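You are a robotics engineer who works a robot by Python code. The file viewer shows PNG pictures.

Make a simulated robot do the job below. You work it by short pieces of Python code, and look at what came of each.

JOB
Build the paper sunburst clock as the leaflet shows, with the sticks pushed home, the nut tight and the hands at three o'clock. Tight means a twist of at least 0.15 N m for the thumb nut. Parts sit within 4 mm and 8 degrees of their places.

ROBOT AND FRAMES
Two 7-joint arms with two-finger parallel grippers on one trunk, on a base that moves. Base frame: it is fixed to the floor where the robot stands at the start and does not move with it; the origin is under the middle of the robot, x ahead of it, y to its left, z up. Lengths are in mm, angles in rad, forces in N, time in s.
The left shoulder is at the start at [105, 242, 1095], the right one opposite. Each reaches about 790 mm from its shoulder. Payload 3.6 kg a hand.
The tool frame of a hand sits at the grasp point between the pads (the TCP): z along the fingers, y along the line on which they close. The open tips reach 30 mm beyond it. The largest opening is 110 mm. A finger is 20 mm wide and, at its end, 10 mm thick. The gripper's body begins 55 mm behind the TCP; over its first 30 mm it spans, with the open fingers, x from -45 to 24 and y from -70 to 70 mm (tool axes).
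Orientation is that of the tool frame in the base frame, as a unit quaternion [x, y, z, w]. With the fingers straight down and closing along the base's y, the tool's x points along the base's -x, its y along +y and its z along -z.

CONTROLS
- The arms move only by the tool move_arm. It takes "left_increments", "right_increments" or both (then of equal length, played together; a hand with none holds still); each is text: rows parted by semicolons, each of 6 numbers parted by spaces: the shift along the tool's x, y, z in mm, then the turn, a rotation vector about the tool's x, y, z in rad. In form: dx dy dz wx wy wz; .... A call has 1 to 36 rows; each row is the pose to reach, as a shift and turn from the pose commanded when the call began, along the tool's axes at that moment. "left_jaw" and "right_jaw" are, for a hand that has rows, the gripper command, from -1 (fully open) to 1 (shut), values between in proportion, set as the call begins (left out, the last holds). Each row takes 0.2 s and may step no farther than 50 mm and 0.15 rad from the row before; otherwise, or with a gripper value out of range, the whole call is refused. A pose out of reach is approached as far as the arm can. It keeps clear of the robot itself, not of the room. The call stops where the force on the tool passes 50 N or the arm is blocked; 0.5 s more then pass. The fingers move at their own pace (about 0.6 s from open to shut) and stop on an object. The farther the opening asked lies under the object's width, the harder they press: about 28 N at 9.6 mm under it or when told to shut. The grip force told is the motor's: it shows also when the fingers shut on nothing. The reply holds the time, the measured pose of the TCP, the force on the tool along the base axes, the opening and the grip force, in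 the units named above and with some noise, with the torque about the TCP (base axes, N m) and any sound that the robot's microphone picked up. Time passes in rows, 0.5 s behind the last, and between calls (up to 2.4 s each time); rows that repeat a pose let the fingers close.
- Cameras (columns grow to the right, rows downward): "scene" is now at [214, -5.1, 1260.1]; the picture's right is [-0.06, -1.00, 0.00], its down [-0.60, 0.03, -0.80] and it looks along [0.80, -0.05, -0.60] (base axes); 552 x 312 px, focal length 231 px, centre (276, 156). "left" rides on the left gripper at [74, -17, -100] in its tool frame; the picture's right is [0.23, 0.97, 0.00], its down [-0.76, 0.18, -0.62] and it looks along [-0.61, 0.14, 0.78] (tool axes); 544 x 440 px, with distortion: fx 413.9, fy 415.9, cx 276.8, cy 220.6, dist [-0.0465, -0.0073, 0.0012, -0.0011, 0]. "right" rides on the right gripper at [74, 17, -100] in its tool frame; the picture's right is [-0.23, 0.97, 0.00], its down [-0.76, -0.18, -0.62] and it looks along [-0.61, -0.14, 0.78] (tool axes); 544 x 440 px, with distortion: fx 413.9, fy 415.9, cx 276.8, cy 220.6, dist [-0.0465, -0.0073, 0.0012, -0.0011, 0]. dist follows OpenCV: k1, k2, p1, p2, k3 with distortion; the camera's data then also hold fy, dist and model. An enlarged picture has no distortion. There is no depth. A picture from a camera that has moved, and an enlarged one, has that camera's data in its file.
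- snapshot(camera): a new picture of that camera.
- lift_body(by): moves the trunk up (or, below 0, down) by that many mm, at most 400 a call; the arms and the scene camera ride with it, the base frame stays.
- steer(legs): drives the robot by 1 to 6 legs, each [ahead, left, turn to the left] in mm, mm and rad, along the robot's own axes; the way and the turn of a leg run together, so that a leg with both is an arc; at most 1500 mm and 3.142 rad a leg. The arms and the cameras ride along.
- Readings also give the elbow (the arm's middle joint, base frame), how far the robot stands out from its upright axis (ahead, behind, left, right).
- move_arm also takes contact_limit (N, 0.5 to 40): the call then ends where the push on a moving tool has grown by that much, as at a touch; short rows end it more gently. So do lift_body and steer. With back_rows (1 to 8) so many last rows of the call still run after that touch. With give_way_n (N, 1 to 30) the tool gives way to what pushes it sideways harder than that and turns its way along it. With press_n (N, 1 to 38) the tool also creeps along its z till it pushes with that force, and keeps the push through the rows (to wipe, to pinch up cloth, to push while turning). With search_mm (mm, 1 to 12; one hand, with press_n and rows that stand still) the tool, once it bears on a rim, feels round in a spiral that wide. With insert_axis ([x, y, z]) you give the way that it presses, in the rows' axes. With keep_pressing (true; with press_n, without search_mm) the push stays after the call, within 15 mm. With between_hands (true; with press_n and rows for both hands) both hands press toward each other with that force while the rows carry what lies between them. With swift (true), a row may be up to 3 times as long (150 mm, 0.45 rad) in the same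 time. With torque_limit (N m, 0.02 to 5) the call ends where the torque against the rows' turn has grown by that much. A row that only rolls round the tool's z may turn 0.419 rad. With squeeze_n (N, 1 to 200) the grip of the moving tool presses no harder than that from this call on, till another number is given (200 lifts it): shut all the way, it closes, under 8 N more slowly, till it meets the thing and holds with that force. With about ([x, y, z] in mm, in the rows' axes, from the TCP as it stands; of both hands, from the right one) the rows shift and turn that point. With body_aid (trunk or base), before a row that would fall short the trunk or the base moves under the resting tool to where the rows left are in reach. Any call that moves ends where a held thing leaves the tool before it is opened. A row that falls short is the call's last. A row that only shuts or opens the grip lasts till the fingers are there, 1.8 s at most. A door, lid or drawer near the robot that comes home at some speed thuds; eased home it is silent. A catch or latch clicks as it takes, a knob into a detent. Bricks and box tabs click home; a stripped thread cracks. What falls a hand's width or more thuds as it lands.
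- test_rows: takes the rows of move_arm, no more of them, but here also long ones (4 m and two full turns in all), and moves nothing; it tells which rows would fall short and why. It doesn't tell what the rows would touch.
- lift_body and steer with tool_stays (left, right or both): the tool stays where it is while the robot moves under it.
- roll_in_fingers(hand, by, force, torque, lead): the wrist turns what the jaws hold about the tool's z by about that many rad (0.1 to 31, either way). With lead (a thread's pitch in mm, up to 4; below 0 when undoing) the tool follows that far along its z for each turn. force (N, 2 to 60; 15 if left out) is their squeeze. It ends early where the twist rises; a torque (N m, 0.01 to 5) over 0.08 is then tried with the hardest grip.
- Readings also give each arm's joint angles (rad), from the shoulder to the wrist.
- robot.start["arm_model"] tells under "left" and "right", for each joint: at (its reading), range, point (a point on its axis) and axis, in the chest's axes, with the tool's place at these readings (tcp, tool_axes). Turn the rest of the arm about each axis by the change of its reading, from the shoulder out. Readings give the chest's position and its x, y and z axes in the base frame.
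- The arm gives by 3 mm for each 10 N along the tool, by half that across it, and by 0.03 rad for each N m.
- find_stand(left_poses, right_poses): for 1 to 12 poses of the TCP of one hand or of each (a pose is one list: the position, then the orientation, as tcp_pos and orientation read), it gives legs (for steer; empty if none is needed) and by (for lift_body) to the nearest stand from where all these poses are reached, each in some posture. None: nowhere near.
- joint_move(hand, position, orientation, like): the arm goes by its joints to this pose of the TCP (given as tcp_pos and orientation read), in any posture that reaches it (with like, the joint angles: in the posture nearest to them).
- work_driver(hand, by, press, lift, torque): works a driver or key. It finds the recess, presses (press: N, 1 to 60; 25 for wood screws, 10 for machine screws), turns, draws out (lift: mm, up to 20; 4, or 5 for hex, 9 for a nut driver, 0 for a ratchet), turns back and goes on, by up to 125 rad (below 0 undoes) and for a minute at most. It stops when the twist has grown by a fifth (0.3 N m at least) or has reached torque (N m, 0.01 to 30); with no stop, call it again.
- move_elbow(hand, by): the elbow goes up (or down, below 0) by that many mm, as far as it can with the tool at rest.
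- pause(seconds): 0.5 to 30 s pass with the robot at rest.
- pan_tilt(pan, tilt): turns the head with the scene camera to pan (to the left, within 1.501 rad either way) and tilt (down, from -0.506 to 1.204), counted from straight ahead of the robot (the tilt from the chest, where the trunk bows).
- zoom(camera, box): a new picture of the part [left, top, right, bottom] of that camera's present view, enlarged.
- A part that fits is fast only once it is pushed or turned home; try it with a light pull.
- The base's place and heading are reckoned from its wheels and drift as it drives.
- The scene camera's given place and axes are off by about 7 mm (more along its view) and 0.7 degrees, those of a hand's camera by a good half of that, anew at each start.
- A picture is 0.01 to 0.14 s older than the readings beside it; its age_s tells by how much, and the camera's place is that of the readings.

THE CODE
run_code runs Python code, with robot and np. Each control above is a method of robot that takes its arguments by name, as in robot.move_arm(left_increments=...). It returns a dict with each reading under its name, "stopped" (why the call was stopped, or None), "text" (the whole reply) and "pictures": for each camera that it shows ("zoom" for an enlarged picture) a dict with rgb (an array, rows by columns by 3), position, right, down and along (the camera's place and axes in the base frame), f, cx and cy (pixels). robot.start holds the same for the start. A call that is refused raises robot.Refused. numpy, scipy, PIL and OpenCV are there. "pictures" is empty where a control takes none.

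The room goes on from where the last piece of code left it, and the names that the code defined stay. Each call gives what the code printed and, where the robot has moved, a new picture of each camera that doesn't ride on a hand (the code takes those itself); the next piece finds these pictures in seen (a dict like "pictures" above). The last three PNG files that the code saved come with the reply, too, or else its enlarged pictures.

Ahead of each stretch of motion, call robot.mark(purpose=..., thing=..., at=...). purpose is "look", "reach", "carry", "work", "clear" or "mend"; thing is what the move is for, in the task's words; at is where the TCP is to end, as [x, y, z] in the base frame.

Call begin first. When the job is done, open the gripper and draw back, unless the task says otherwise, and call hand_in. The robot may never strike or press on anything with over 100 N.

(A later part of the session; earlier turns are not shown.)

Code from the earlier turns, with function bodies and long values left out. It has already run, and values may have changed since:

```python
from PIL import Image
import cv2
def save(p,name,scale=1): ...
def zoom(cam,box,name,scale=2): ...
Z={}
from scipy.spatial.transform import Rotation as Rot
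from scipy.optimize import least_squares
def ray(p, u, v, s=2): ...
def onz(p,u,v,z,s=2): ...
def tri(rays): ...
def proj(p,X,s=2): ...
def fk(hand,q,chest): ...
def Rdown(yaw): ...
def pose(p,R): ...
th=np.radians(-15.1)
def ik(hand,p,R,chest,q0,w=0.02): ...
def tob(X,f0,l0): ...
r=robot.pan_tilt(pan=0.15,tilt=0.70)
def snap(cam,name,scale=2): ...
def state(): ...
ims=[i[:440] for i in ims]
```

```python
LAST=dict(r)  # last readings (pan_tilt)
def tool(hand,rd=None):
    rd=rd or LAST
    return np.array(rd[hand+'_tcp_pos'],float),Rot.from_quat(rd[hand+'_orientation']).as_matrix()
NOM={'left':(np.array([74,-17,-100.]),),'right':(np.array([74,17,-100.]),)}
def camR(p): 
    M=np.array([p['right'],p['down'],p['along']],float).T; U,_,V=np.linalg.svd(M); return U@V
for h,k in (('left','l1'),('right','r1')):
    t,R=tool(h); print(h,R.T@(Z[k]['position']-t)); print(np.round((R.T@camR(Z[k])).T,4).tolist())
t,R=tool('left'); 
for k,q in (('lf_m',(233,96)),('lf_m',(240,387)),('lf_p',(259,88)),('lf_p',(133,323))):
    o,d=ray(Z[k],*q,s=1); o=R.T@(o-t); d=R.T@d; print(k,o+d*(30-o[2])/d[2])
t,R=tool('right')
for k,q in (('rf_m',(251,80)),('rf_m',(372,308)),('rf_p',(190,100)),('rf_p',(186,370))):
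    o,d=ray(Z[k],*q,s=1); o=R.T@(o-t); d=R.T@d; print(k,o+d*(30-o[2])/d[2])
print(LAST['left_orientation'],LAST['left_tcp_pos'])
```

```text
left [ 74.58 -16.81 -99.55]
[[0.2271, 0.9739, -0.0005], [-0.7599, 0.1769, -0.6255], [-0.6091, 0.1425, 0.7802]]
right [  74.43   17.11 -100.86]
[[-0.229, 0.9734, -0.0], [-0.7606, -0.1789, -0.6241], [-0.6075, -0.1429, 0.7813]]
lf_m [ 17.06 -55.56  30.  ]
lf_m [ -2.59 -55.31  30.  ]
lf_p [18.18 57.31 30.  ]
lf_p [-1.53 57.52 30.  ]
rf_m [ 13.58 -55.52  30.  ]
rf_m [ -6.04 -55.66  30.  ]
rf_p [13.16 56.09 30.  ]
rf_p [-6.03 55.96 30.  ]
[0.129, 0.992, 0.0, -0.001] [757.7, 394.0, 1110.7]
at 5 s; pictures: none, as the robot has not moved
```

```python
TOOLAT={'lf_m':tool('left'),'lf_p':tool('left'),'rf_m':tool('right'),'rf_p':tool('right')}
CAMOF={}; STAND={}
for k in Z:
    CAMOF[k]={'s':'scene','r':'right','l':'left'}[k[0]]; STAND[k]=0 if k[1]=='_' else 1
OBS=[]  # (pic,name,u,v,sigma_px at scale 2)
def ob(k,s=2.0,**pts):
    for n,q in pts.items(): OBS.append((k,n,q[0],q[1],s))
ob('s_hands',minpeg=(283,497),mintip=(288,282),hourhole=(508,133),peg3=(601,208))
ob('s_nut',nut=(323,287),peg1=(504,357),mintip=(961,221),minpeg=(957,437))
ob('s_wash',ros=(717,224),tri0=(438,472),triL=(404,419),triR=(481,429),dialc=(425,578),washer=(212,185),bFR=(1058,146))
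ob('r_hands',minpeg=(596,178),mintip=(603,440),hourhole=(377,665),dialc=(875,816),peg3=(275,578),peg2=(308,858))
ob('r_nut',nut=(807,533),peg1=(483,430))
ob('r_dial',ros=(380,751),tri0=(655,411),triR=(611,471),triL=(694,473),dialc=(661,284),hourhole=(196,140),peg2=(130,325))
ob('s_hub',tabL=(635.5,130),tabR=(751.5,143),tabH=(681.5,156),shaft=(515.5,136),h6=(443.5,488),h5=(585.5,485),h4=(712.5,435),h7=(334.5,447))
ob('r_hub',h5=(492,356),h4=(300,468),h3=(194,622))
ob('s_all',1.5,bNL=(148,300),bNR=(1059,467),bFR=(1011,176),bFL=(404,106))
ob('s1_hub',tabL=(544,54),tabR=(665,66),tabH=(598,84),shaft=(527,162),h6=(481,551),h5=(630,540),h4=(746,465),h7=(350,497))
ob('s1_parts',1.5,washer=(281,89),ros=(515,111),bFR=(617,52),tri0=(450,255),triL=(426,227),triR=(460,230),dialc=(466,316),nut=(344,554),mintip=(623,502),hourhole=(675,400),peg3=(741,449),peg2=(680,317),peg1=(445,601))
ob('s1_racks',bFL=(582,24),kF1=(683,243),kF5=(433,213),rF0=(762,228),yF2=(636,213),yF3=(574,206),rF4=(514,199))
ob('l1_far',bFL=(851,821),kF1=(339,90),kF5=(974,231),rF0=(162,125),yF2=(488,196),yF3=(646,231),rF4=(798,263))
ob('r1_a',mintip=(323,280),hourhole=(251,595),dialc=(709,615),tri0=(766,768),triR=(752,850),triL=(833,833),peg3=(109,516),peg2=(264,810))
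ob('r1_b',tri0=(442,32),triR=(428,122),triL=(516,103),washer=(933,438),ros=(342,535),bFR=(128,808))
ob('r1_hub',tabR=(398,830),h6=(514,110),h5=(341,194),h4=(225,340))
FING=[('lf_m',1,-1,233,96),('lf_m',-1,-1,240,387),('lf_p',1,1,259,88),('lf_p',-1,1,133,323),('rf_m',1,-1,251,80),('rf_m',-1,-1,372,308),('rf_p',1,1,190,100),('rf_p',-1,1,186,370)]
CORR={c:np.zeros(6) for c in ('scene','left','right')}; S0=np.zeros(3)
def fix(p,cam,corr=None,s0=None):
    c=(corr or CORR)[cam]; R=camR(p); q=dict(p)
    pos=np.array(p['position'])+R@c[:3]; R=R@Rot.from_rotvec(c[3:]/1000).as_matrix()
    if s0 is not None:
        Q=Rot.from_euler('z',s0[2]/1000).as_matrix(); pos=Q@pos+[s0[0],s0[1],0]; R=Q@R
    q['position']=pos; q['right'],q['down'],q['along']=R.T; return q
def P(k): return fix(Z[k],CAMOF[k],None,S0 if STAND[k]==0 else None)
PTS={}
EXTRA=[]
def solve(verbose=True):
    global S0,FG
    names=sorted({o[1] for o in OBS if sum(1 for a in OBS if a[1]==o[1])>1})
    obs=[o for o in OBS if o[1] in names]
    for n in names:
        if n not in PTS: PTS[n]=tri([ray(P(o[0]),o[2],o[3]) for o in obs if o[1]==n])[0]
    x0=np.r_[CORR['scene'],CORR['left'],CORR['right'],S0,[10,55.7,30],np.concatenate([PTS[n] for n in names])]
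    keys=sorted({o[0] for o in obs}|{f[0] for f in FING})
    def un(x): return {'scene':x[:6],'left':x[6:12],'right':x[12:18]},x[18:21],x[21:24],dict(zip(names,x[24:].reshape(-1,3)))
    def res(x):
        c,s0,fg,pts=un(x); pc={k:fix(Z[k],CAMOF[k],c,s0 if STAND[k]==0 else None) for k in keys}
        r=[((proj(pc[k],pts[n])[0]-[u,v])/s) for k,n,u,v,s in obs]
        for k,sx,sy,u,v in FING:
            t,R=TOOLAT[k]; r.append((proj(pc[k],t+R@(fg*[sx,sy,1]),1)[0]-[u,v])/4)
        r+= [c['scene']/[5,5,8,8,8,8],c['left']/[3,3,4,5,5,5],c['right']/[3,3,4,5,5,5],s0/[4,4,6],(fg-[10,55.7,30])/[0.5,0.7,0.7]]
        for e in EXTRA: r.append(np.atleast_1d(e(pts,pc)))
        return np.concatenate(r)
    s=least_squares(res,x0,loss='soft_l1',f_scale=2,x_scale='jac')
    c,S0,FG,pts=un(s.x); CORR.update(c); PTS.update(pts)
    sd=np.sqrt(np.diag(np.linalg.inv(s.jac.T@s.jac))); sc,_,_,sp=un(sd)
    if verbose:
        for k in c: print(k,c[k],'+-',sc[k])
        print('S0',S0,'FG',FG,'cost',s.cost,len(s.fun))
        for n in names: print(n,pts[n],sp[n])
        for o,e in zip(obs,s.fun[:2*len(obs)].reshape(-1,2)):
            if np.linalg.norm(e)>2.5: print('bad',o,e)
EXTRA.append(lambda p,pc:np.array([p['bFL'][2]-p['bFR'][2]])/0.3)
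EXTRA.append(lambda p,pc:np.array([p[n][2]-p['h5'][2] for n in ('h4','h6','h7')]+[p[n][2]-p['kF1'][2] for n in ('kF5','rF0','yF2','yF3','rF4')])/0.3)
solve()
```

```text
scene [ 3.76  1.67  9.48 -4.93  1.65  0.07] +- [1.12 1.69 1.41 2.81 2.43 1.78]
left [-2.14  4.67  5.34 -6.17 -5.18  5.14] +- [0.81 0.75 1.58 4.04 4.72 2.27]
right [ 0.55  2.41  1.45 -3.72  1.1  -3.02] +- [0.45 0.63 1.61 2.68 2.46 1.64]
S0 [1.99 0.74 0.3 ] FG [ 9.79 56.06 29.96] cost 19.509767781146557 239
bFL [1041.09  448.21  810.34] [3.72 1.99 3.32]
bFR [ 825.   -342.36  810.34] [2.68 3.47 3.31]
dialc [ 644.07 -132.47  836.33] [1.48 1.86 3.36]
h4 [710.45  72.62 838.6 ] [1.83 0.85 3.42]
h5 [694.95  99.29 838.63] [1.72 0.78 3.42]
h6 [695.51 130.32 838.69] [1.72 0.76 3.43]
h7 [711.48 156.97 838.6 ] [1.86 0.79 3.43]
hourhole [ 602.75 -218.99  817.17] [1.3  2.46 3.43]
kF1 [839.42 340.81 824.53] [1.82 1.15 2.7 ]
kF5 [872.81 464.16 824.55] [2.02 1.57 2.71]
minpeg [ 515.18 -148.98  824.86] [1.23 1.98 3.83]
mintip [ 562.17 -161.93  824.68] [1.06 2.02 3.43]
nut [558.52 -40.55 818.53] [1.1  1.27 3.63]
peg1 [537.03 -71.67 823.61] [1.   1.44 3.61]
peg2 [ 639.1  -245.35  823.6 ] [1.53 2.69 3.43]
peg3 [ 576.58 -227.78  824.4 ] [1.16 2.49 3.39]
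rF0 [845.09 305.91 824.52] [1.87 1.15 2.7 ]
rF4 [878.47 429.2  824.52] [2.05 1.43 2.71]
ros [ 765.81 -228.96  833.43] [2.32 2.63 3.31]
shaft [753.11 114.66 892.51] [2.49 0.8  3.37]
tabH [836.09  91.98 828.15] [3.26 1.   3.81]
tabL [847.86 105.04 828.84] [3.39 0.99 3.84]
tabR [840.05  74.13 828.86] [2.8  1.04 3.56]
tri0 [ 676.04 -141.22  836.54] [1.65 1.94 3.34]
triL [ 694.73 -137.36  836.15] [1.76 1.93 3.34]
triR [ 690.3  -154.2   836.21] [1.74 2.04 3.33]
washer [ 816.02 -111.28  813.06] [2.7  1.92 3.58]
yF2 [861.89 367.74 824.53] [1.94 1.22 2.7 ]
yF3 [870.41 398.74 824.52] [1.99 1.31 2.71]
at 5 s; pictures: none, as the robot has not moved
```

```python
from scipy.spatial.transform import Slerp
from scipy.ndimage import map_coordinates, gaussian_filter1d, gaussian_filter
def jaw(w): return float(np.clip(1-2*w/110.,-1,1))
def path(p0,R0,wps,v=42,w=0.13,blend=25,ease=(2,2),n=None):
    # wps: list of (p,R); corners rounded; returns list of (p,R), one a row
    Ps=[np.array(p0,float)]+[np.array(a[0],float) for a in wps]; Rs=[R0]+[a[1] for a in wps]
    rv=[np.zeros(3)]
    for R in Rs[1:]:
        x=Rot.from_matrix(R@R0.T).as_rotvec(); rv.append(x)
    X=np.hstack([np.array(Ps),np.array(rv)])
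    def ln(d): return np.maximum(np.linalg.norm(d[...,:3],axis=-1)/v,np.linalg.norm(d[...,3:],axis=-1)/w)
    D=[X[0]]
    for i in range(1,len(X)-1):
        a,b,c=X[i-1],X[i],X[i+1]; la=np.linalg.norm((b-a)[:3])+1e-6; lc=np.linalg.norm((c-b)[:3])+1e-6
        bl=blend[i-1] if hasattr(blend,'__len__') else blend
        A=b+(a-b)*min(bl/la,0.5 if i>1 else 0.8); C=b+(c-b)*min(bl/lc,0.5 if i<len(X)-2 else 0.8)
        for t in np.linspace(0,1,12): D.append((1-t)**2*A+2*t*(1-t)*b+t*t*C)
    D.append(X[-1]); D=np.array(D); s=np.r_[0,np.cumsum(ln(np.diff(D,axis=0))+1e-9)]
    N=n or max(1,int(np.ceil(s[-1]+ (ease[0]+ease[1])/2)))
    sp=np.ones(N)
    for i in range(min(ease[0],N)): sp[i]=min(sp[i],(i+1)/(ease[0]+1))
    for i in range(min(ease[1],N)): sp[N-1-i]=min(sp[N-1-i],(i+1)/(ease[1]+1.5))
    u=np.cumsum(sp)/sp.sum()*s[-1]
    Y=np.stack([np.interp(u,s,D[:,j]) for j in range(6)],1)
    return [(y[:3],Rot.from_rotvec(y[3:]).as_matrix()@R0) for y in Y]
def rows(p0,R0,poses):
    return '; '.join(' '.join('%.2f'%x for x in R0.T@(p-p0))+' '+' '.join('%.4f'%x for x in Rot.from_matrix(R0.T@R).as_rotvec()) for p,R in poses)
MOUNT={}
for h,k in (('left','l1'),('right','r1')):
    s=1 if h=='left' else -1
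    al=np.array([-0.6082,0.1427*s,0.7808]); al/=np.linalg.norm(al); ri=np.array([0.2284*s,0.9736,0]); ri-=al*(ri@al); ri/=np.linalg.norm(ri)
    MOUNT[h]=np.array([ri,np.cross(al,ri),al]).T
def tilt(R): return Rot.from_matrix(R@Rdown(yawof(R)).T).as_rotvec()
def yawof(R): return float(np.arctan2(-R[1,0],-R[0,0]))
def show(hand,r):
    p,R=tool(hand,r)
    print(hand,'t',r['time_s'],'p',p,'yaw %.2f'%np.degrees(yawof(R)),'tilt',np.degrees(tilt(R))[:2],'F',r[hand+'_force'],'T',r[hand+'_wrist_torque'],'w',r[hand+'_grip_width'],'g',r[hand+'_grasp_force'],'| stop:',r['stopped'])
    extra=[l for l in r['text'].split('\n') if not l.startswith(('time_s','left_','right_','trunk','robot x','stands','chest','head pan'))]
    if extra: print('   ',extra)
def go(hand,wps,width=None,hold=0,test=True,pk={},**kw):
    global LAST
    p0,R0=tool(hand); ps=path(p0,R0,wps,**pk); ps+= [ps[-1]]*hold
    a={hand+'_increments':rows(p0,R0,ps)}
    if test:
        t=robot.test_rows(**a)
        if not okay(t): print('TEST:',t['text']); raise RuntimeError('rows fall short')
    if width is not None: a[hand+'_jaw']=jaw(width)
    r=robot.move_arm(**a,**kw); LAST=r; show(hand,r); return r
t=robot.test_rows(left_increments='0 0 30 0 0 0; 0 0 70 0 0 0'); print(t)
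t=robot.test_rows(left_increments='-400 0 30 0 0 0'); print(t)
zs=824.5
for n,a,b in [('r0',(555,565),(677,362)),('k1',(448,591),(626,325)),('y2',(395,541),(539,343)),('k3',(289,566),(492,307)),('r4',(242,516),(404,325)),('y5',(168,505),(339,316)),
              ('Fr0',(762,228),(836,102)),('Fk1',(683,243),(791,78)),('Fy2',(636,213),(722,91)),('Fy3',(574,206),(669,84)),('Fr4',(514,199),(614,78)),('Fk5',(433,213),(575,56))]:
    A=onz(P('s1_racks'),*a,zs);B=onz(P('s1_racks'),*b,zs); d=B-A
    print(n,(A+B)/2,tob((A+B)/2,0,0),np.linalg.norm(d),np.degrees(np.arctan2(d[1],d[0])))
```

```text
{'stopped': None, 'text': 'every row is in reach', 'every row is in reach': '', 'pictures': {}}
{'stopped': None, 'text': 'left hand would fall short: row 1 (row 1: the arm is stretched; short by 196.0 mm and 0.0 rad; no clear posture reaches the last pose from here; it does with the base 300.0 mm ahead and 0.0 to the left; with body_aid the robot looks for a place from which the rows are in reach)', 'left hand would fall short': 'row 1 (row 1: the arm is stretched; short by 196.0 mm and 0.0 rad; no clear posture reaches the last pose from here; it does with the base 300.0 mm ahead and 0.0 to the left; with body_aid the robot looks for a place from which the rows are in reach)', 'pictures': {}}
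r0 [725.91 339.07 824.5 ] [612.52 516.46 824.5 ] 91.6538917369909 -14.661404345829533
k1 [734.37 370.21 824.5 ] [612.58 548.74 824.5 ] 121.64700875136373 -15.12424902999224
y2 [742.71 401.13 824.5 ] [612.57 580.76 824.5 ] 92.28198977405451 -15.109982713188938
k3 [751.2  432.06 824.5 ] [612.71 612.83 824.5 ] 122.09458652926189 -15.014128960125678
r4 [759.74 463.14 824.5 ] [612.86 645.07 824.5 ] 91.86367355117463 -15.282352606983782
y5 [768.01 493.68 824.5 ] [612.88 676.7  824.5 ] 92.22901140389858 -15.227753546036638
Fr0 [889.76 294.37 824.5 ] [782.36 515.99 824.5 ] 91.49431754577877 -14.251505692524459
Fk1 [898.46 325.43 824.5 ] [782.66 548.25 824.5 ] 121.17232014992398 -14.585140866840042
Fy2 [906.2  356.46 824.5 ] [782.06 580.22 824.5 ] 90.69119707490873 -14.280982951841434
Fy3 [914.89 386.83 824.5 ] [782.53 611.81 824.5 ] 92.0052973146413 -14.907574182448787
Fr4 [923.26 417.54 824.5 ] [782.61 643.64 824.5 ] 92.25375855595746 -14.515080845369067
Fk5 [931.65 448.72 824.5 ] [782.59 675.92 824.5 ] 121.07768856847946 -15.24404466038935
at 5 s; pictures: scene
```

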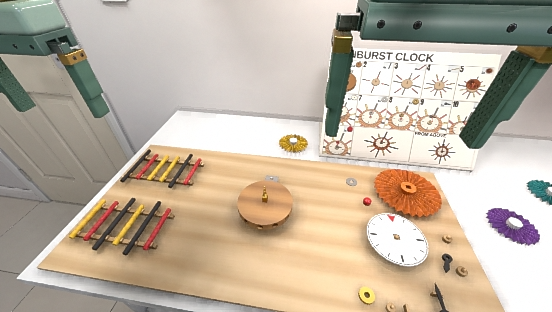

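```python
def okay(t): return 'every row is in reach' in t['text']
def B(f,l,z):
    c,s=np.cos(th),np.sin(th); return np.array([f*c-l*s,f*s+l*c,z],float)
def keep(k,cam,box=None,name=None,scale=2):
    p=(robot.zoom(camera=cam,box=box)['pictures']['zoom'] if box is not None else robot.snapshot(camera=cam)['pictures'][cam])
    Z[k]=p; CAMOF[k]=cam; STAND[k]=1
    if cam!='scene': TOOLAT[k]=tool(cam)
    if name: save(p,name,scale)
    return p
g=B(612.6,548.5,846.5)
robot.mark(purpose='reach',thing='black stick',at=g.tolist())
go('left',[(g+[0,0,85],Rdown(th))],width=21)
keep('l2','left',None,'z1.png')
keep('l2z','left',[100,0,440,275],'z2.png');
```

```text
left t 6.6 p [734.3 371.1 932. ] yaw -14.93 tilt [-0.13 -0.1 ] F [0.4, -0.5, -0.6] T [-0.01, 0.0, -0.01] w 21.3 g 0.0 | stop: None
    ["left joints allow a turn about the tool's z of: [4.538, -1.745]"]
at 7 s; pictures: scene, z1.png, z2.png
```

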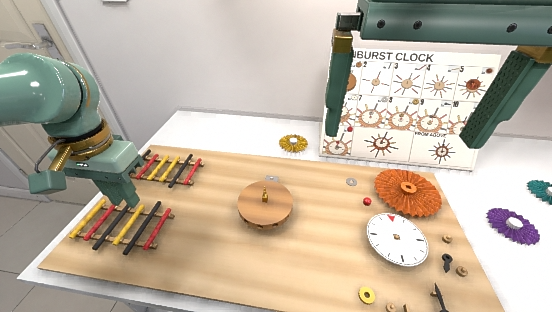

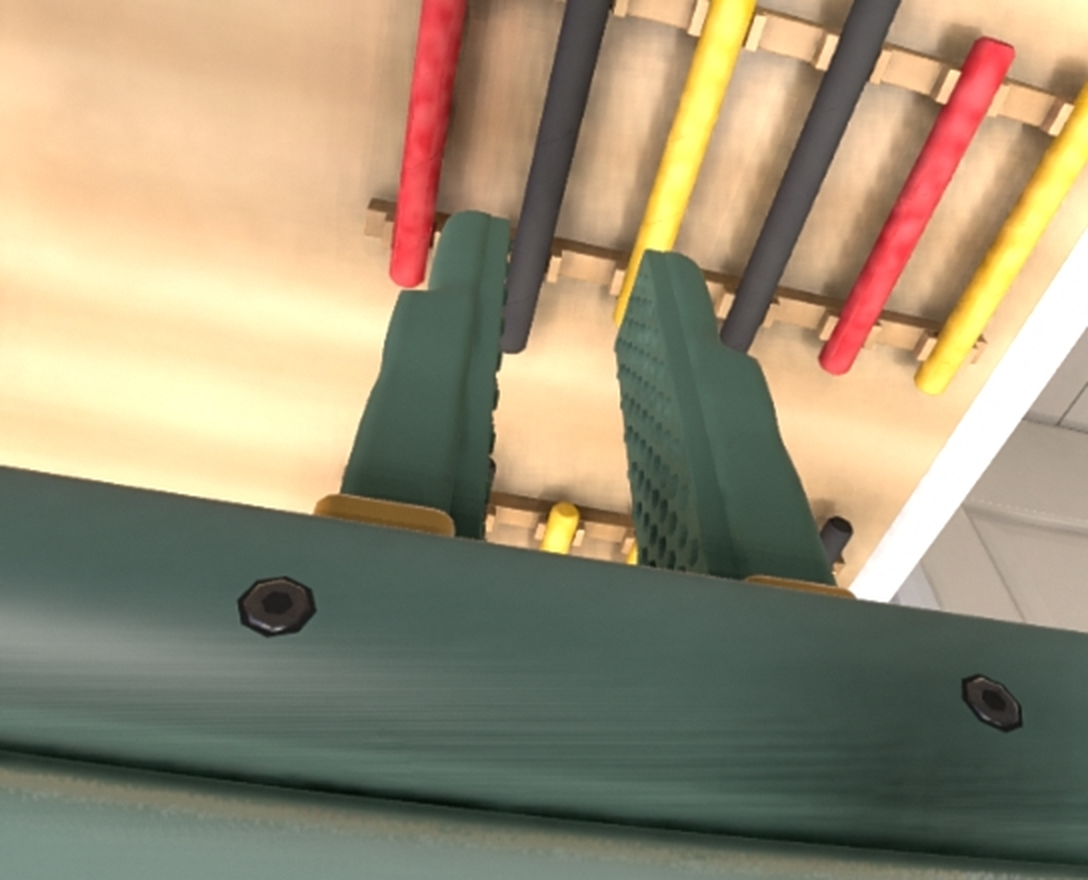

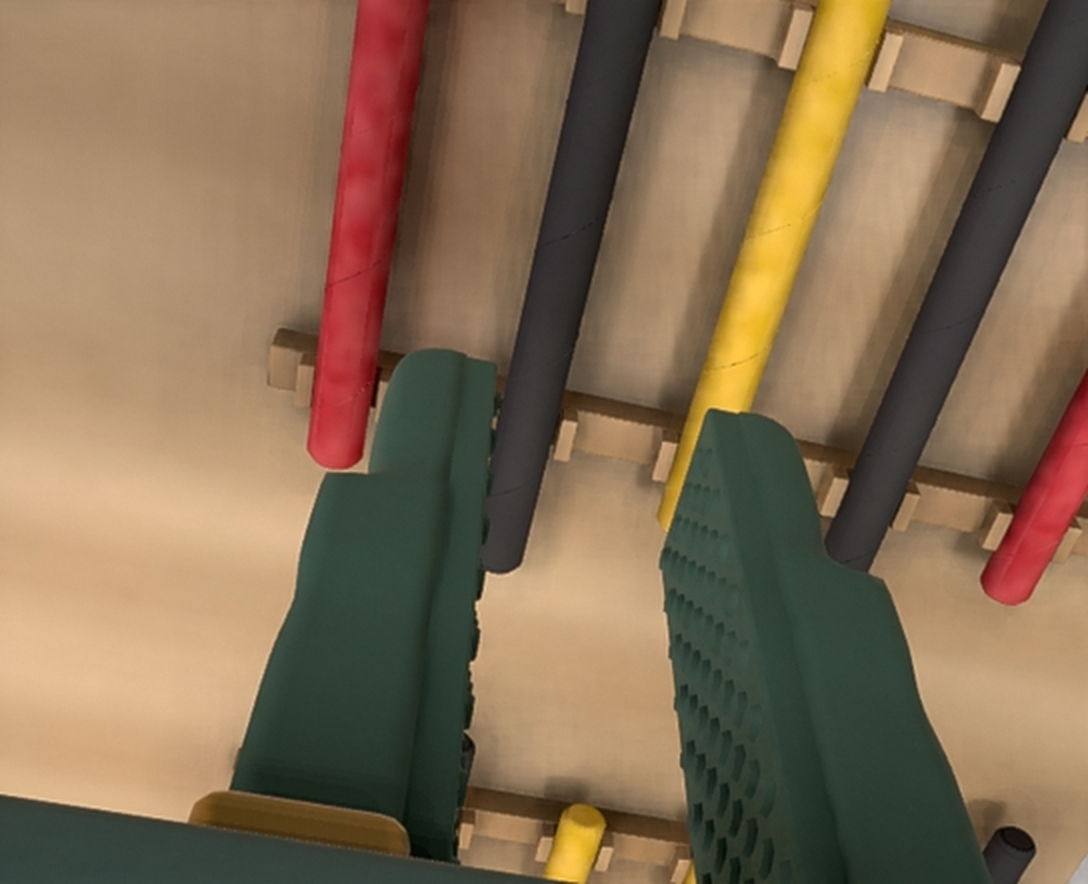

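```python
def sample(img,uv): return np.stack([map_coordinates(img[...,c],[uv[...,1],uv[...,0]],order=1,mode='nearest') for c in range(3)],-1)
def edges(p,uv,nrm,rng_=5,thr=6,bias=0.5):
    # uv,nrm at scale 1; returns refined uv, ok, colour inside(-n), outside(+n)
    img=gaussian_filter(p['rgb'].astype(float),(0.6,0.6,0)); s=np.arange(-rng_-1,rng_+1.01,0.25)
    pr=sample(img,uv[:,None]+s[None,:,None]*nrm[:,None]); g=np.linalg.norm(pr[:,4:]-pr[:,:-4],axis=-1); g=gaussian_filter1d(g,1.5,axis=1); ss=s[2:-2]
    i=np.argmax(g*(1-bias*(ss/rng_)**2),1); n=np.arange(len(uv))
    for _ in range(3):
        i=np.clip(i,1,len(ss)-2); i=i+np.argmax(np.stack([g[n,i-1],g[n,i],g[n,i+1]],1),1)-1
    ok=(i>1)&(i<len(ss)-2); i=np.clip(i,1,len(ss)-2)
    a,b,c=g[n,i-1],g[n,i],g[n,i+1]; off=ss[i]+0.25*np.clip(0.5*(a-c)/(a-2*b+c-1e-9),-1,1)
    e=uv+off[:,None]*nrm; h,w=img.shape[:2]
    ok&=(b>thr)&(e[:,0]>3)&(e[:,0]<w-4)&(e[:,1]>3)&(e[:,1]<h-4)
    return e,ok,sample(img,e-2.5*nrm),sample(img,e+2.5*nrm)
def camrays(p,uv):
    uv=np.asarray(uv,float).reshape(-1,2)
    if p.get('dist') is not None:
        K=np.array([[p['f'],0,p['cx']],[0,p['fy'],p['cy']],[0,0,1]]); xy=cv2.undistortPoints(uv[None],K,np.array(p['dist'],float))[:,0].reshape(-1,2) if False else cv2.undistortPoints(uv.reshape(-1,1,2),K,np.array(p['dist'],float)).reshape(-1,2)
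    else: xy=(uv-[p['cx'],p['cy']])/p['f']
    d=np.c_[xy,np.ones(len(xy))]; return d/np.linalg.norm(d,axis=1,keepdims=True)
def wr(p,d): return np.array(p['position']),d@np.array([p['right'],p['down'],p['along']])
def iscol(c,col):
    R,G,Bl=c[...,0],c[...,1],c[...,2]
    if col=='k': return (np.max(c,-1)<115)&(G<R+7)&(G>R-14)
    if col=='r': return (R>1.8*G)&(R>90)&(Bl>0.8*G)
    if col=='y': return (Bl<0.55*G)&(G>0.7*R)&(R>110)
    if col=='g': return (G>R+8)
def stick_edges(p,A,Bb,rad,col,n=24,rng_=5,t0=0.05,t1=0.95):
    ax=(Bb-A)/np.linalg.norm(Bb-A); X=A+np.linspace(t0,t1,n)[:,None]*(Bb-A)
    nn=np.cross(ax,X-p['position']); nn/=np.linalg.norm(nn,axis=1,keepdims=True); out=[]; sg=[]
    for s in (1,-1):
        uv=proj(p,X+s*rad*nn,1); d=uv-proj(p,X,1); t=proj(p,X+s*rad*nn+ax,1)-uv; t/=np.linalg.norm(t,axis=1,keepdims=True); d-=t*np.sum(d*t,1,keepdims=True); d/=np.linalg.norm(d,axis=1,keepdims=True)
        e,ok,ci,co=edges(p,uv,d,rng_); ok&=iscol(ci,col)&~iscol(co,col)&~iscol(co,'g')&((X-p['position'])@p['along']>20)
        out.append(e[ok]); sg+= [s]*ok.sum()
    return np.vstack(out),np.array(sg)
def stick_res(p,d,sg,A,ax,rad):
    o,D=wr(p,d); nn=np.cross(ax,D); nn/=np.linalg.norm(nn,axis=1,keepdims=True); return nn@(o-A)*sg-rad
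PAR={'rackN':np.array([516.4,824.5,0.]),'rackF':np.array([516.0,824.5,0.]),'srad':np.array([5.,32.])}
PRI={'rackN':[5,5,20],'rackF':[5,5,20],'srad':[1,0.3]}; PAR0={k:v.copy() for k,v in PAR.items()}
COLS={'N':'rkykry','F':'rkyyrk'}; FF={'N':612.6,'F':782.5}
def rackstick(rk,i,par=None):
    par=par or PAR; l,z,a=par['rack'+rk]; a=th+a/1000; ax=np.array([np.cos(a),np.sin(a),0]); lat=np.array([-ax[1],ax[0],0])
    return B(FF[rk],l+80,z)+lat*(i-2.5)*par['srad'][1],ax,(120 if COLS[rk][i]=='k' else 90)
CUR={}
def add_rack(k,which,rng_=5):
    p=P(k); tot=0
    for rk,i in which:
        c,ax,L=rackstick(rk,i); e,sg=stick_edges(p,c-ax*L/2,c+ax*L/2,PAR['srad'][0],COLS[rk][i],rng_=rng_)
        CUR.pop((k,rk,i),None)
        if len(e)<8: continue
        d=camrays(p,e); sig=(0.0008*np.linalg.norm(c-p['position'])+0.03)*np.sqrt(len(e)/2)
        CUR[(k,rk,i)]=(k,(lambda pc,par,d=d,sg=sg,rk=rk,i=i:stick_res(pc,d,sg,*rackstick(rk,i,par)[:2],par['srad'][0])),sig,e); tot+=len(e)
    return tot
def solve(verbose=1):
    global S0,FG
    cnt={}
    for o in OBS: cnt[o[1]]=cnt.get(o[1],0)+1
    names=sorted(n for n in cnt if cnt[n]>1); obs=[o for o in OBS if o[1] in names]
    for n in names:
        if n not in PTS: PTS[n]=tri([ray(P(o[0]),o[2],o[3]) for o in obs if o[1]==n])[0]
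    pk=list(PAR); sz=np.cumsum([0]+[len(PAR[k]) for k in pk]); m=24+3*len(names)
    x0=np.r_[CORR['scene'],CORR['left'],CORR['right'],S0,FG,np.concatenate([PTS[n] for n in names]),np.concatenate([PAR[k] for k in pk])]
    keys=sorted({o[0] for o in obs}|{f[0] for f in FING}|{c[0] for c in CUR.values()})
    byk={k:([o[1] for o in obs if o[0]==k],np.array([o[2:] for o in obs if o[0]==k])) for k in keys}
    order=[o for k in keys for o in obs if o[0]==k]
    def un(x): return {'scene':x[:6],'left':x[6:12],'right':x[12:18]},x[18:21],x[21:24],dict(zip(names,x[24:m].reshape(-1,3))),{k:x[m+sz[i]:m+sz[i+1]] for i,k in enumerate(pk)}
    cache={}
    def res(x):
        c,s0,fg,pts,par=un(x); key=x[:21].tobytes()
        if key not in cache:
            if len(cache)>60: cache.clear()
            cache[key]={k:fix(Z[k],CAMOF[k],c,s0 if STAND[k]==0 else None) for k in keys}
        pc=cache[key]
        r=[((proj(pc[k],np.array([pts[n] for n in byk[k][0]]))-byk[k][1][:,:2])/byk[k][1][:,2:]).ravel() for k in keys if byk[k][0]]
        for k,sx,sy,u,v in FING:
            t,R=TOOLAT[k]; r.append((proj(pc[k],t+R@(fg*[sx,sy,1]),1)[0]-[u,v])/4)
        r+= [c['scene']/[5,5,8,8,8,8],c['left']/[3,3,4,5,5,5],c['right']/[3,3,4,5,5,5],s0/[4,4,6],(fg-[10,55.7,30])/[0.5,0.7,0.7]]
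        for k in pk: r.append((par[k]-PAR0[k])/PRI[k])
        pts.update(par)
        for e in EXTRA: r.append(np.atleast_1d(e(pts,pc)))
        for k,f,sig,_ in CUR.values():
            e=f(pc[k],par); r.append(e/np.sqrt(1+np.abs(e)/0.5)/sig)
        return np.concatenate(r)
    s=least_squares(res,x0,loss='soft_l1',f_scale=2,x_scale='jac',max_nfev=12,ftol=1e-5)
    c,S0,FG,pts,par=un(s.x); CORR.update(c); PTS.update(pts); PAR.update(par)
    sd=np.sqrt(np.diag(np.linalg.inv(s.jac.T@s.jac))); sc,_,_,sp,spar=un(sd)
    if verbose:
        for k in c: print(k,c[k],'+-',sc[k])
        print('S0',S0,'FG',FG,'cost %.1f'%s.cost,len(s.fun))
        for k in pk: print(k,par[k],'+-',spar[k])
        if verbose>1:
            for n in names: print(n,pts[n],sp[n])
        for o,e in zip(order,s.fun[:2*len(obs)].reshape(-1,2)):
            if np.linalg.norm(e)>2.5: print('bad',o,e)
def curres(pref=''):
    for key,(k,f,sig,e) in CUR.items():
        if k.startswith(pref): x=f(P(k),PAR); print(key,len(x),'med %.2f rms %.2f'%(np.median(x),np.sqrt(np.mean(x**2))),end='; ')
    print()
def draw(k,name,curves=(),scale=2,pts=True):
    im=cv2.resize(Z[k]['rgb'].astype(np.uint8),None,fx=scale,fy=scale,interpolation=cv2.INTER_CUBIC); p=P(k)
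    if pts:
      for kk,f,sig,e in CUR.values():
        if kk==k:
            for u,v in (e+0.5)*scale-0.5: cv2.circle(im,(int(round(u)),int(round(v))),2,(0,255,255),-1)
    for C in curves:
        uv=proj(p,C,scale); cv2.polylines(im,[np.round(uv*16).astype(np.int32)],False,(0,255,0),1,cv2.LINE_AA,4)
    Image.fromarray(im).save(name)
ALL=[(rk,i) for rk in 'NF' for i in range(6)]
EXTRA.append(lambda p,pc:np.array([p['rackN'][1]-p['rackF'][1],p['rackF'][1]-p['kF1'][2]])/[0.1,0.5])
import time
for it in range(2):
    for k in ('l1_far','l1_near','s1_racks','l2z','l2'): print(k,add_rack(k,ALL,rng_=8 if it==0 and k=='l2z' else 4),end=' ')
    t0=time.time(); solve(it); print(time.time()-t0)
curres('l2')
draw('l2z','z1.png')
```

```text
l1_far 283 l1_near 319 s1_racks 555 l2z 169 l2 240 6.164677143096924
l1_far 285 l1_near 322 s1_racks 547 l2z 169 l2 242 scene [ 4.04  1.27  9.24 -4.98  0.35  0.09] +- [0.96 1.14 1.28 2.18 1.66 1.28]
left [-2.25  4.68  5.23 -5.83 -4.75  6.04] +- [0.28 0.63 1.41 3.17 1.69 1.53]
right [ 0.3   2.42  1.16 -3.84  2.63 -3.1 ] +- [0.31 0.58 1.4  2.4  1.58 1.37]
S0 [2.48 0.78 0.3 ] FG [ 9.81 56.17 30.05] cost 41.6 1814
rackN [515.74 826.81  -1.96] +- [0.34 1.47 3.12]
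rackF [515.51 826.8   -1.04] +- [0.53 1.48 3.97]
srad [ 4.88 31.83] +- [0.04 0.09]
5.038331747055054
('l2z', 'N', 0) 37 med 0.02 rms 0.10; ('l2z', 'N', 1) 30 med 0.06 rms 0.28; ('l2z', 'N', 2) 41 med -0.11 rms 0.26; ('l2z', 'N', 3) 37 med 0.07 rms 0.21; ('l2z', 'N', 4) 16 med 0.06 rms 0.31; ('l2z', 'F', 2) 8 med 0.24 rms 0.54; ('l2', 'N', 0) 38 med -0.02 rms 0.30; ('l2', 'N', 1) 30 med 0.06 rms 0.22; ('l2', 'N', 2) 40 med -0.16 rms 0.30; ('l2', 'N', 3) 40 med 0.03 rms 0.17; ('l2', 'N', 4) 47 med -0.03 rms 0.27; ('l2', 'N', 5) 39 med -0.17 rms 0.38; ('l2', 'F', 2) 8 med 0.32 rms 0.61;
at 7 s; pictures: z1.png
```

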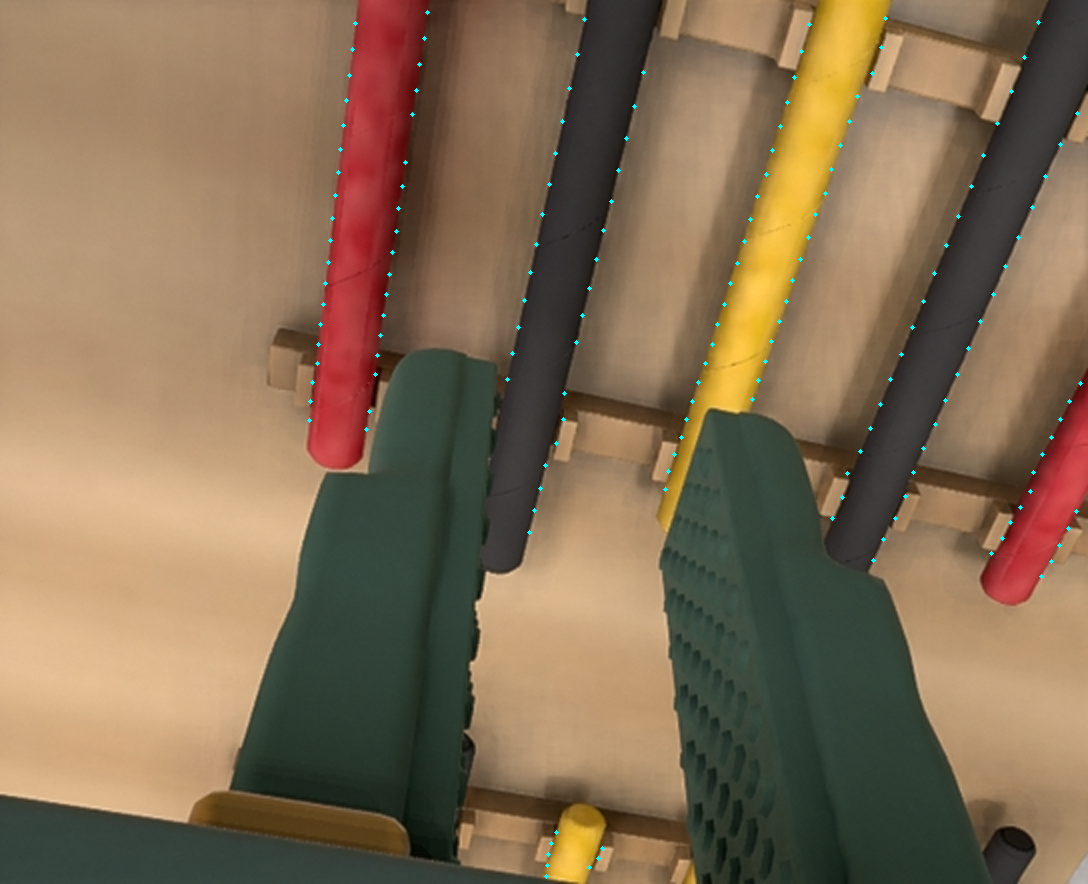

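```python
c,ax,L=rackstick('N',1); g=np.r_[c[:2],848.3]; print(g)
robot.mark(purpose='reach',thing='black stick',at=g.tolist())
go('left',[(g,Rdown(th))],pk=dict(v=35))
keep('l3','left',[100,0,440,275],'z1.png')
r=robot.move_arm(left_increments='0 0 0 0 0 0',left_jaw=1); LAST=r; show('left',r)
keep('l4','left',[100,0,440,275],'z2.png')
u,v=proj(P('s1_hub')|{'f':230.9,'cx':276,'cy':156},g-[0,0,20],1)[0]
keep('s4','scene',[u-50,v-35,u+50,v+22],'z3.png');
```

```text
[734.11 369.52 848.3 ]
left t 8.0 p [734.8 368.8 847.9] yaw -15.40 tilt [0. 0.] F [-0.1, 0.1, 0.1] T [-0.03, -0.01, -0.04] w 21.3 g 0.1 | stop: None
    ["left joints allow a turn about the tool's z of: [4.363, -1.745]"]
left t 8.5 p [734.2 369.7 847.9] yaw -15.40 tilt [0. 0.] F [0.6, 2.5, 0.5] T [0.05, -0.04, 0.0] w 8.7 g 28.7 | stop: None
    ["left joints allow a turn about the tool's z of: [4.363, -1.745]"]
at 9 s; pictures: scene, z1.png, z2.png, z3.png
```

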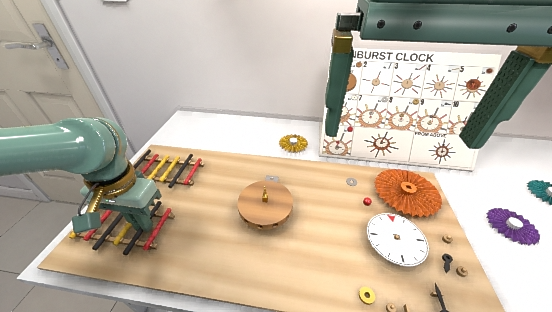

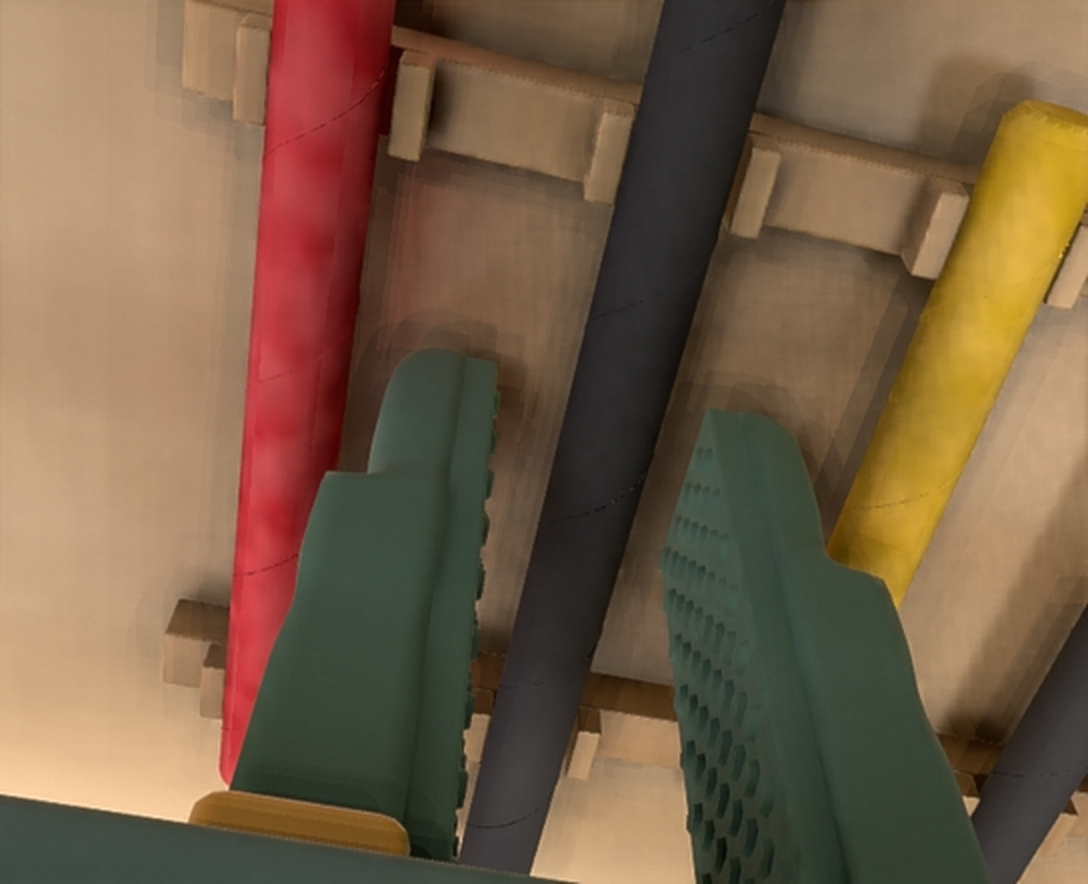

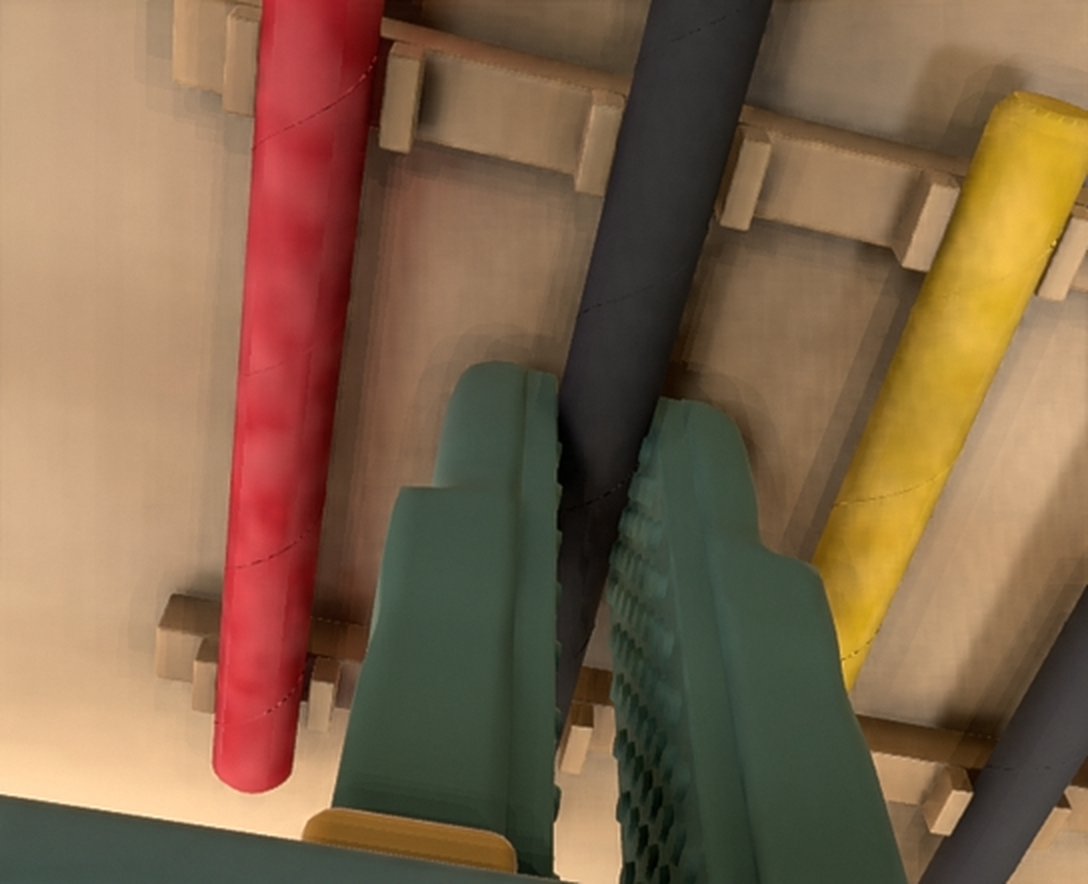

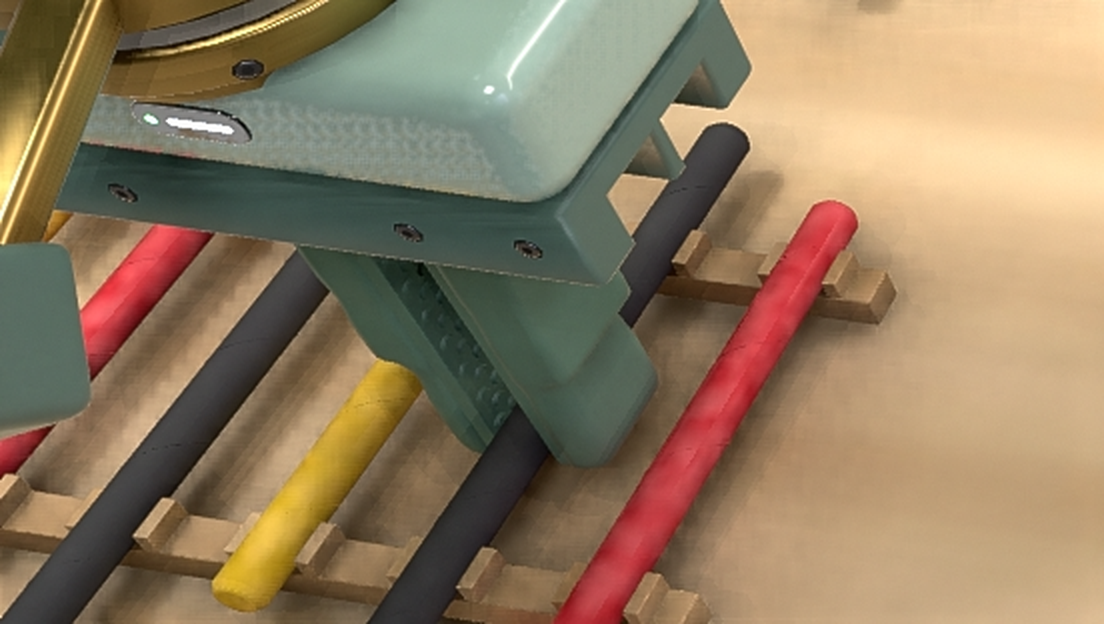

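```python
for it in range(2):
    add_rack('l3',[('N',i) for i in range(4)],8 if it==0 else 4); add_rack('l4',[('N',0),('N',2),('N',3)],8 if it==0 else 4); add_rack('s4',[('N',i) for i in (0,2,3,4)],5)
    solve(it)
curres('l3');curres('l4');curres('s4')
print({n:PTS[n] for n in ('shaft','h4','h5','h6','h7','bFL')})
p0,R0=tool('left'); GR=(p0,R0)
Hc=PTS['shaft'].copy(); u=np.array([np.cos(th),np.sin(th),0])
pre=np.r_[(Hc-u*130)[:2],PTS['h6'][2]+22]
robot.mark(purpose='carry',thing='black stick',at=pre.tolist())
go('left',[(p0+[0,0,70],R0),(pre+[0,0,65],Rdown(th))],pk=dict(blend=45))
keep('l5','left',[60,0,460,323],'z1.png');
```

```text
scene [ 4.07  1.63  9.56 -5.02  1.24  0.35] +- [0.94 1.1  1.25 2.07 1.61 1.25]
left [-2.22  4.54  5.48 -6.76 -4.84  6.07] +- [0.25 0.6  1.38 2.87 1.48 1.51]
right [ 0.54  2.38  1.57 -3.69  1.11 -2.98] +- [0.3  0.57 1.37 2.3  1.47 1.34]
S0 [2.05 0.82 0.21] FG [ 9.78 56.02 29.99] cost 59.7 2066
rackN [516.13 825.15  -2.11] +- [0.26 1.35 2.52]
rackF [515.78 825.14  -1.84] +- [0.42 1.35 3.92]
srad [ 4.89 31.98] +- [0.04 0.07]
('l3', 'N', 0) 27 med -0.14 rms 0.14; ('l3', 'N', 1) 37 med 0.09 rms 0.12; ('l3', 'N', 2) 16 med 0.02 rms 0.08; ('l3', 'N', 3) 11 med 0.15 rms 0.20; 
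('l4', 'N', 0) 29 med 0.03 rms 0.09; ('l4', 'N', 2) 16 med -0.84 rms 0.79; 
('s4', 'N', 0) 47 med -0.19 rms 0.25; ('s4', 'N', 2) 22 med -0.12 rms 0.33; ('s4', 'N', 3) 30 med -0.18 rms 0.34; ('s4', 'N', 4) 17 med 0.36 rms 0.49; 
{'shaft': array([752.96, 114.57, 892.7 ]), 'h4': array([710.37,  72.57, 838.73]), 'h5': array([694.88,  99.22, 838.76]), 'h6': array([695.45, 130.25, 838.83]), 'h7': array([711.42, 156.9 , 838.74]), 'bFL': array([1041.44,  448.31,  810.29])}
left t 11.0 p [626.8 148.5 924.5] yaw -14.82 tilt [ 0.21 -0.14] F [0.0, 0.0, 0.0] T [-0.03, -0.02, 0.01] w 8.7 g 27.8 | stop: None
    ["left joints allow a turn about the tool's z of: [5.76, -1.745]"]
at 11 s; pictures: scene, z1.png
```

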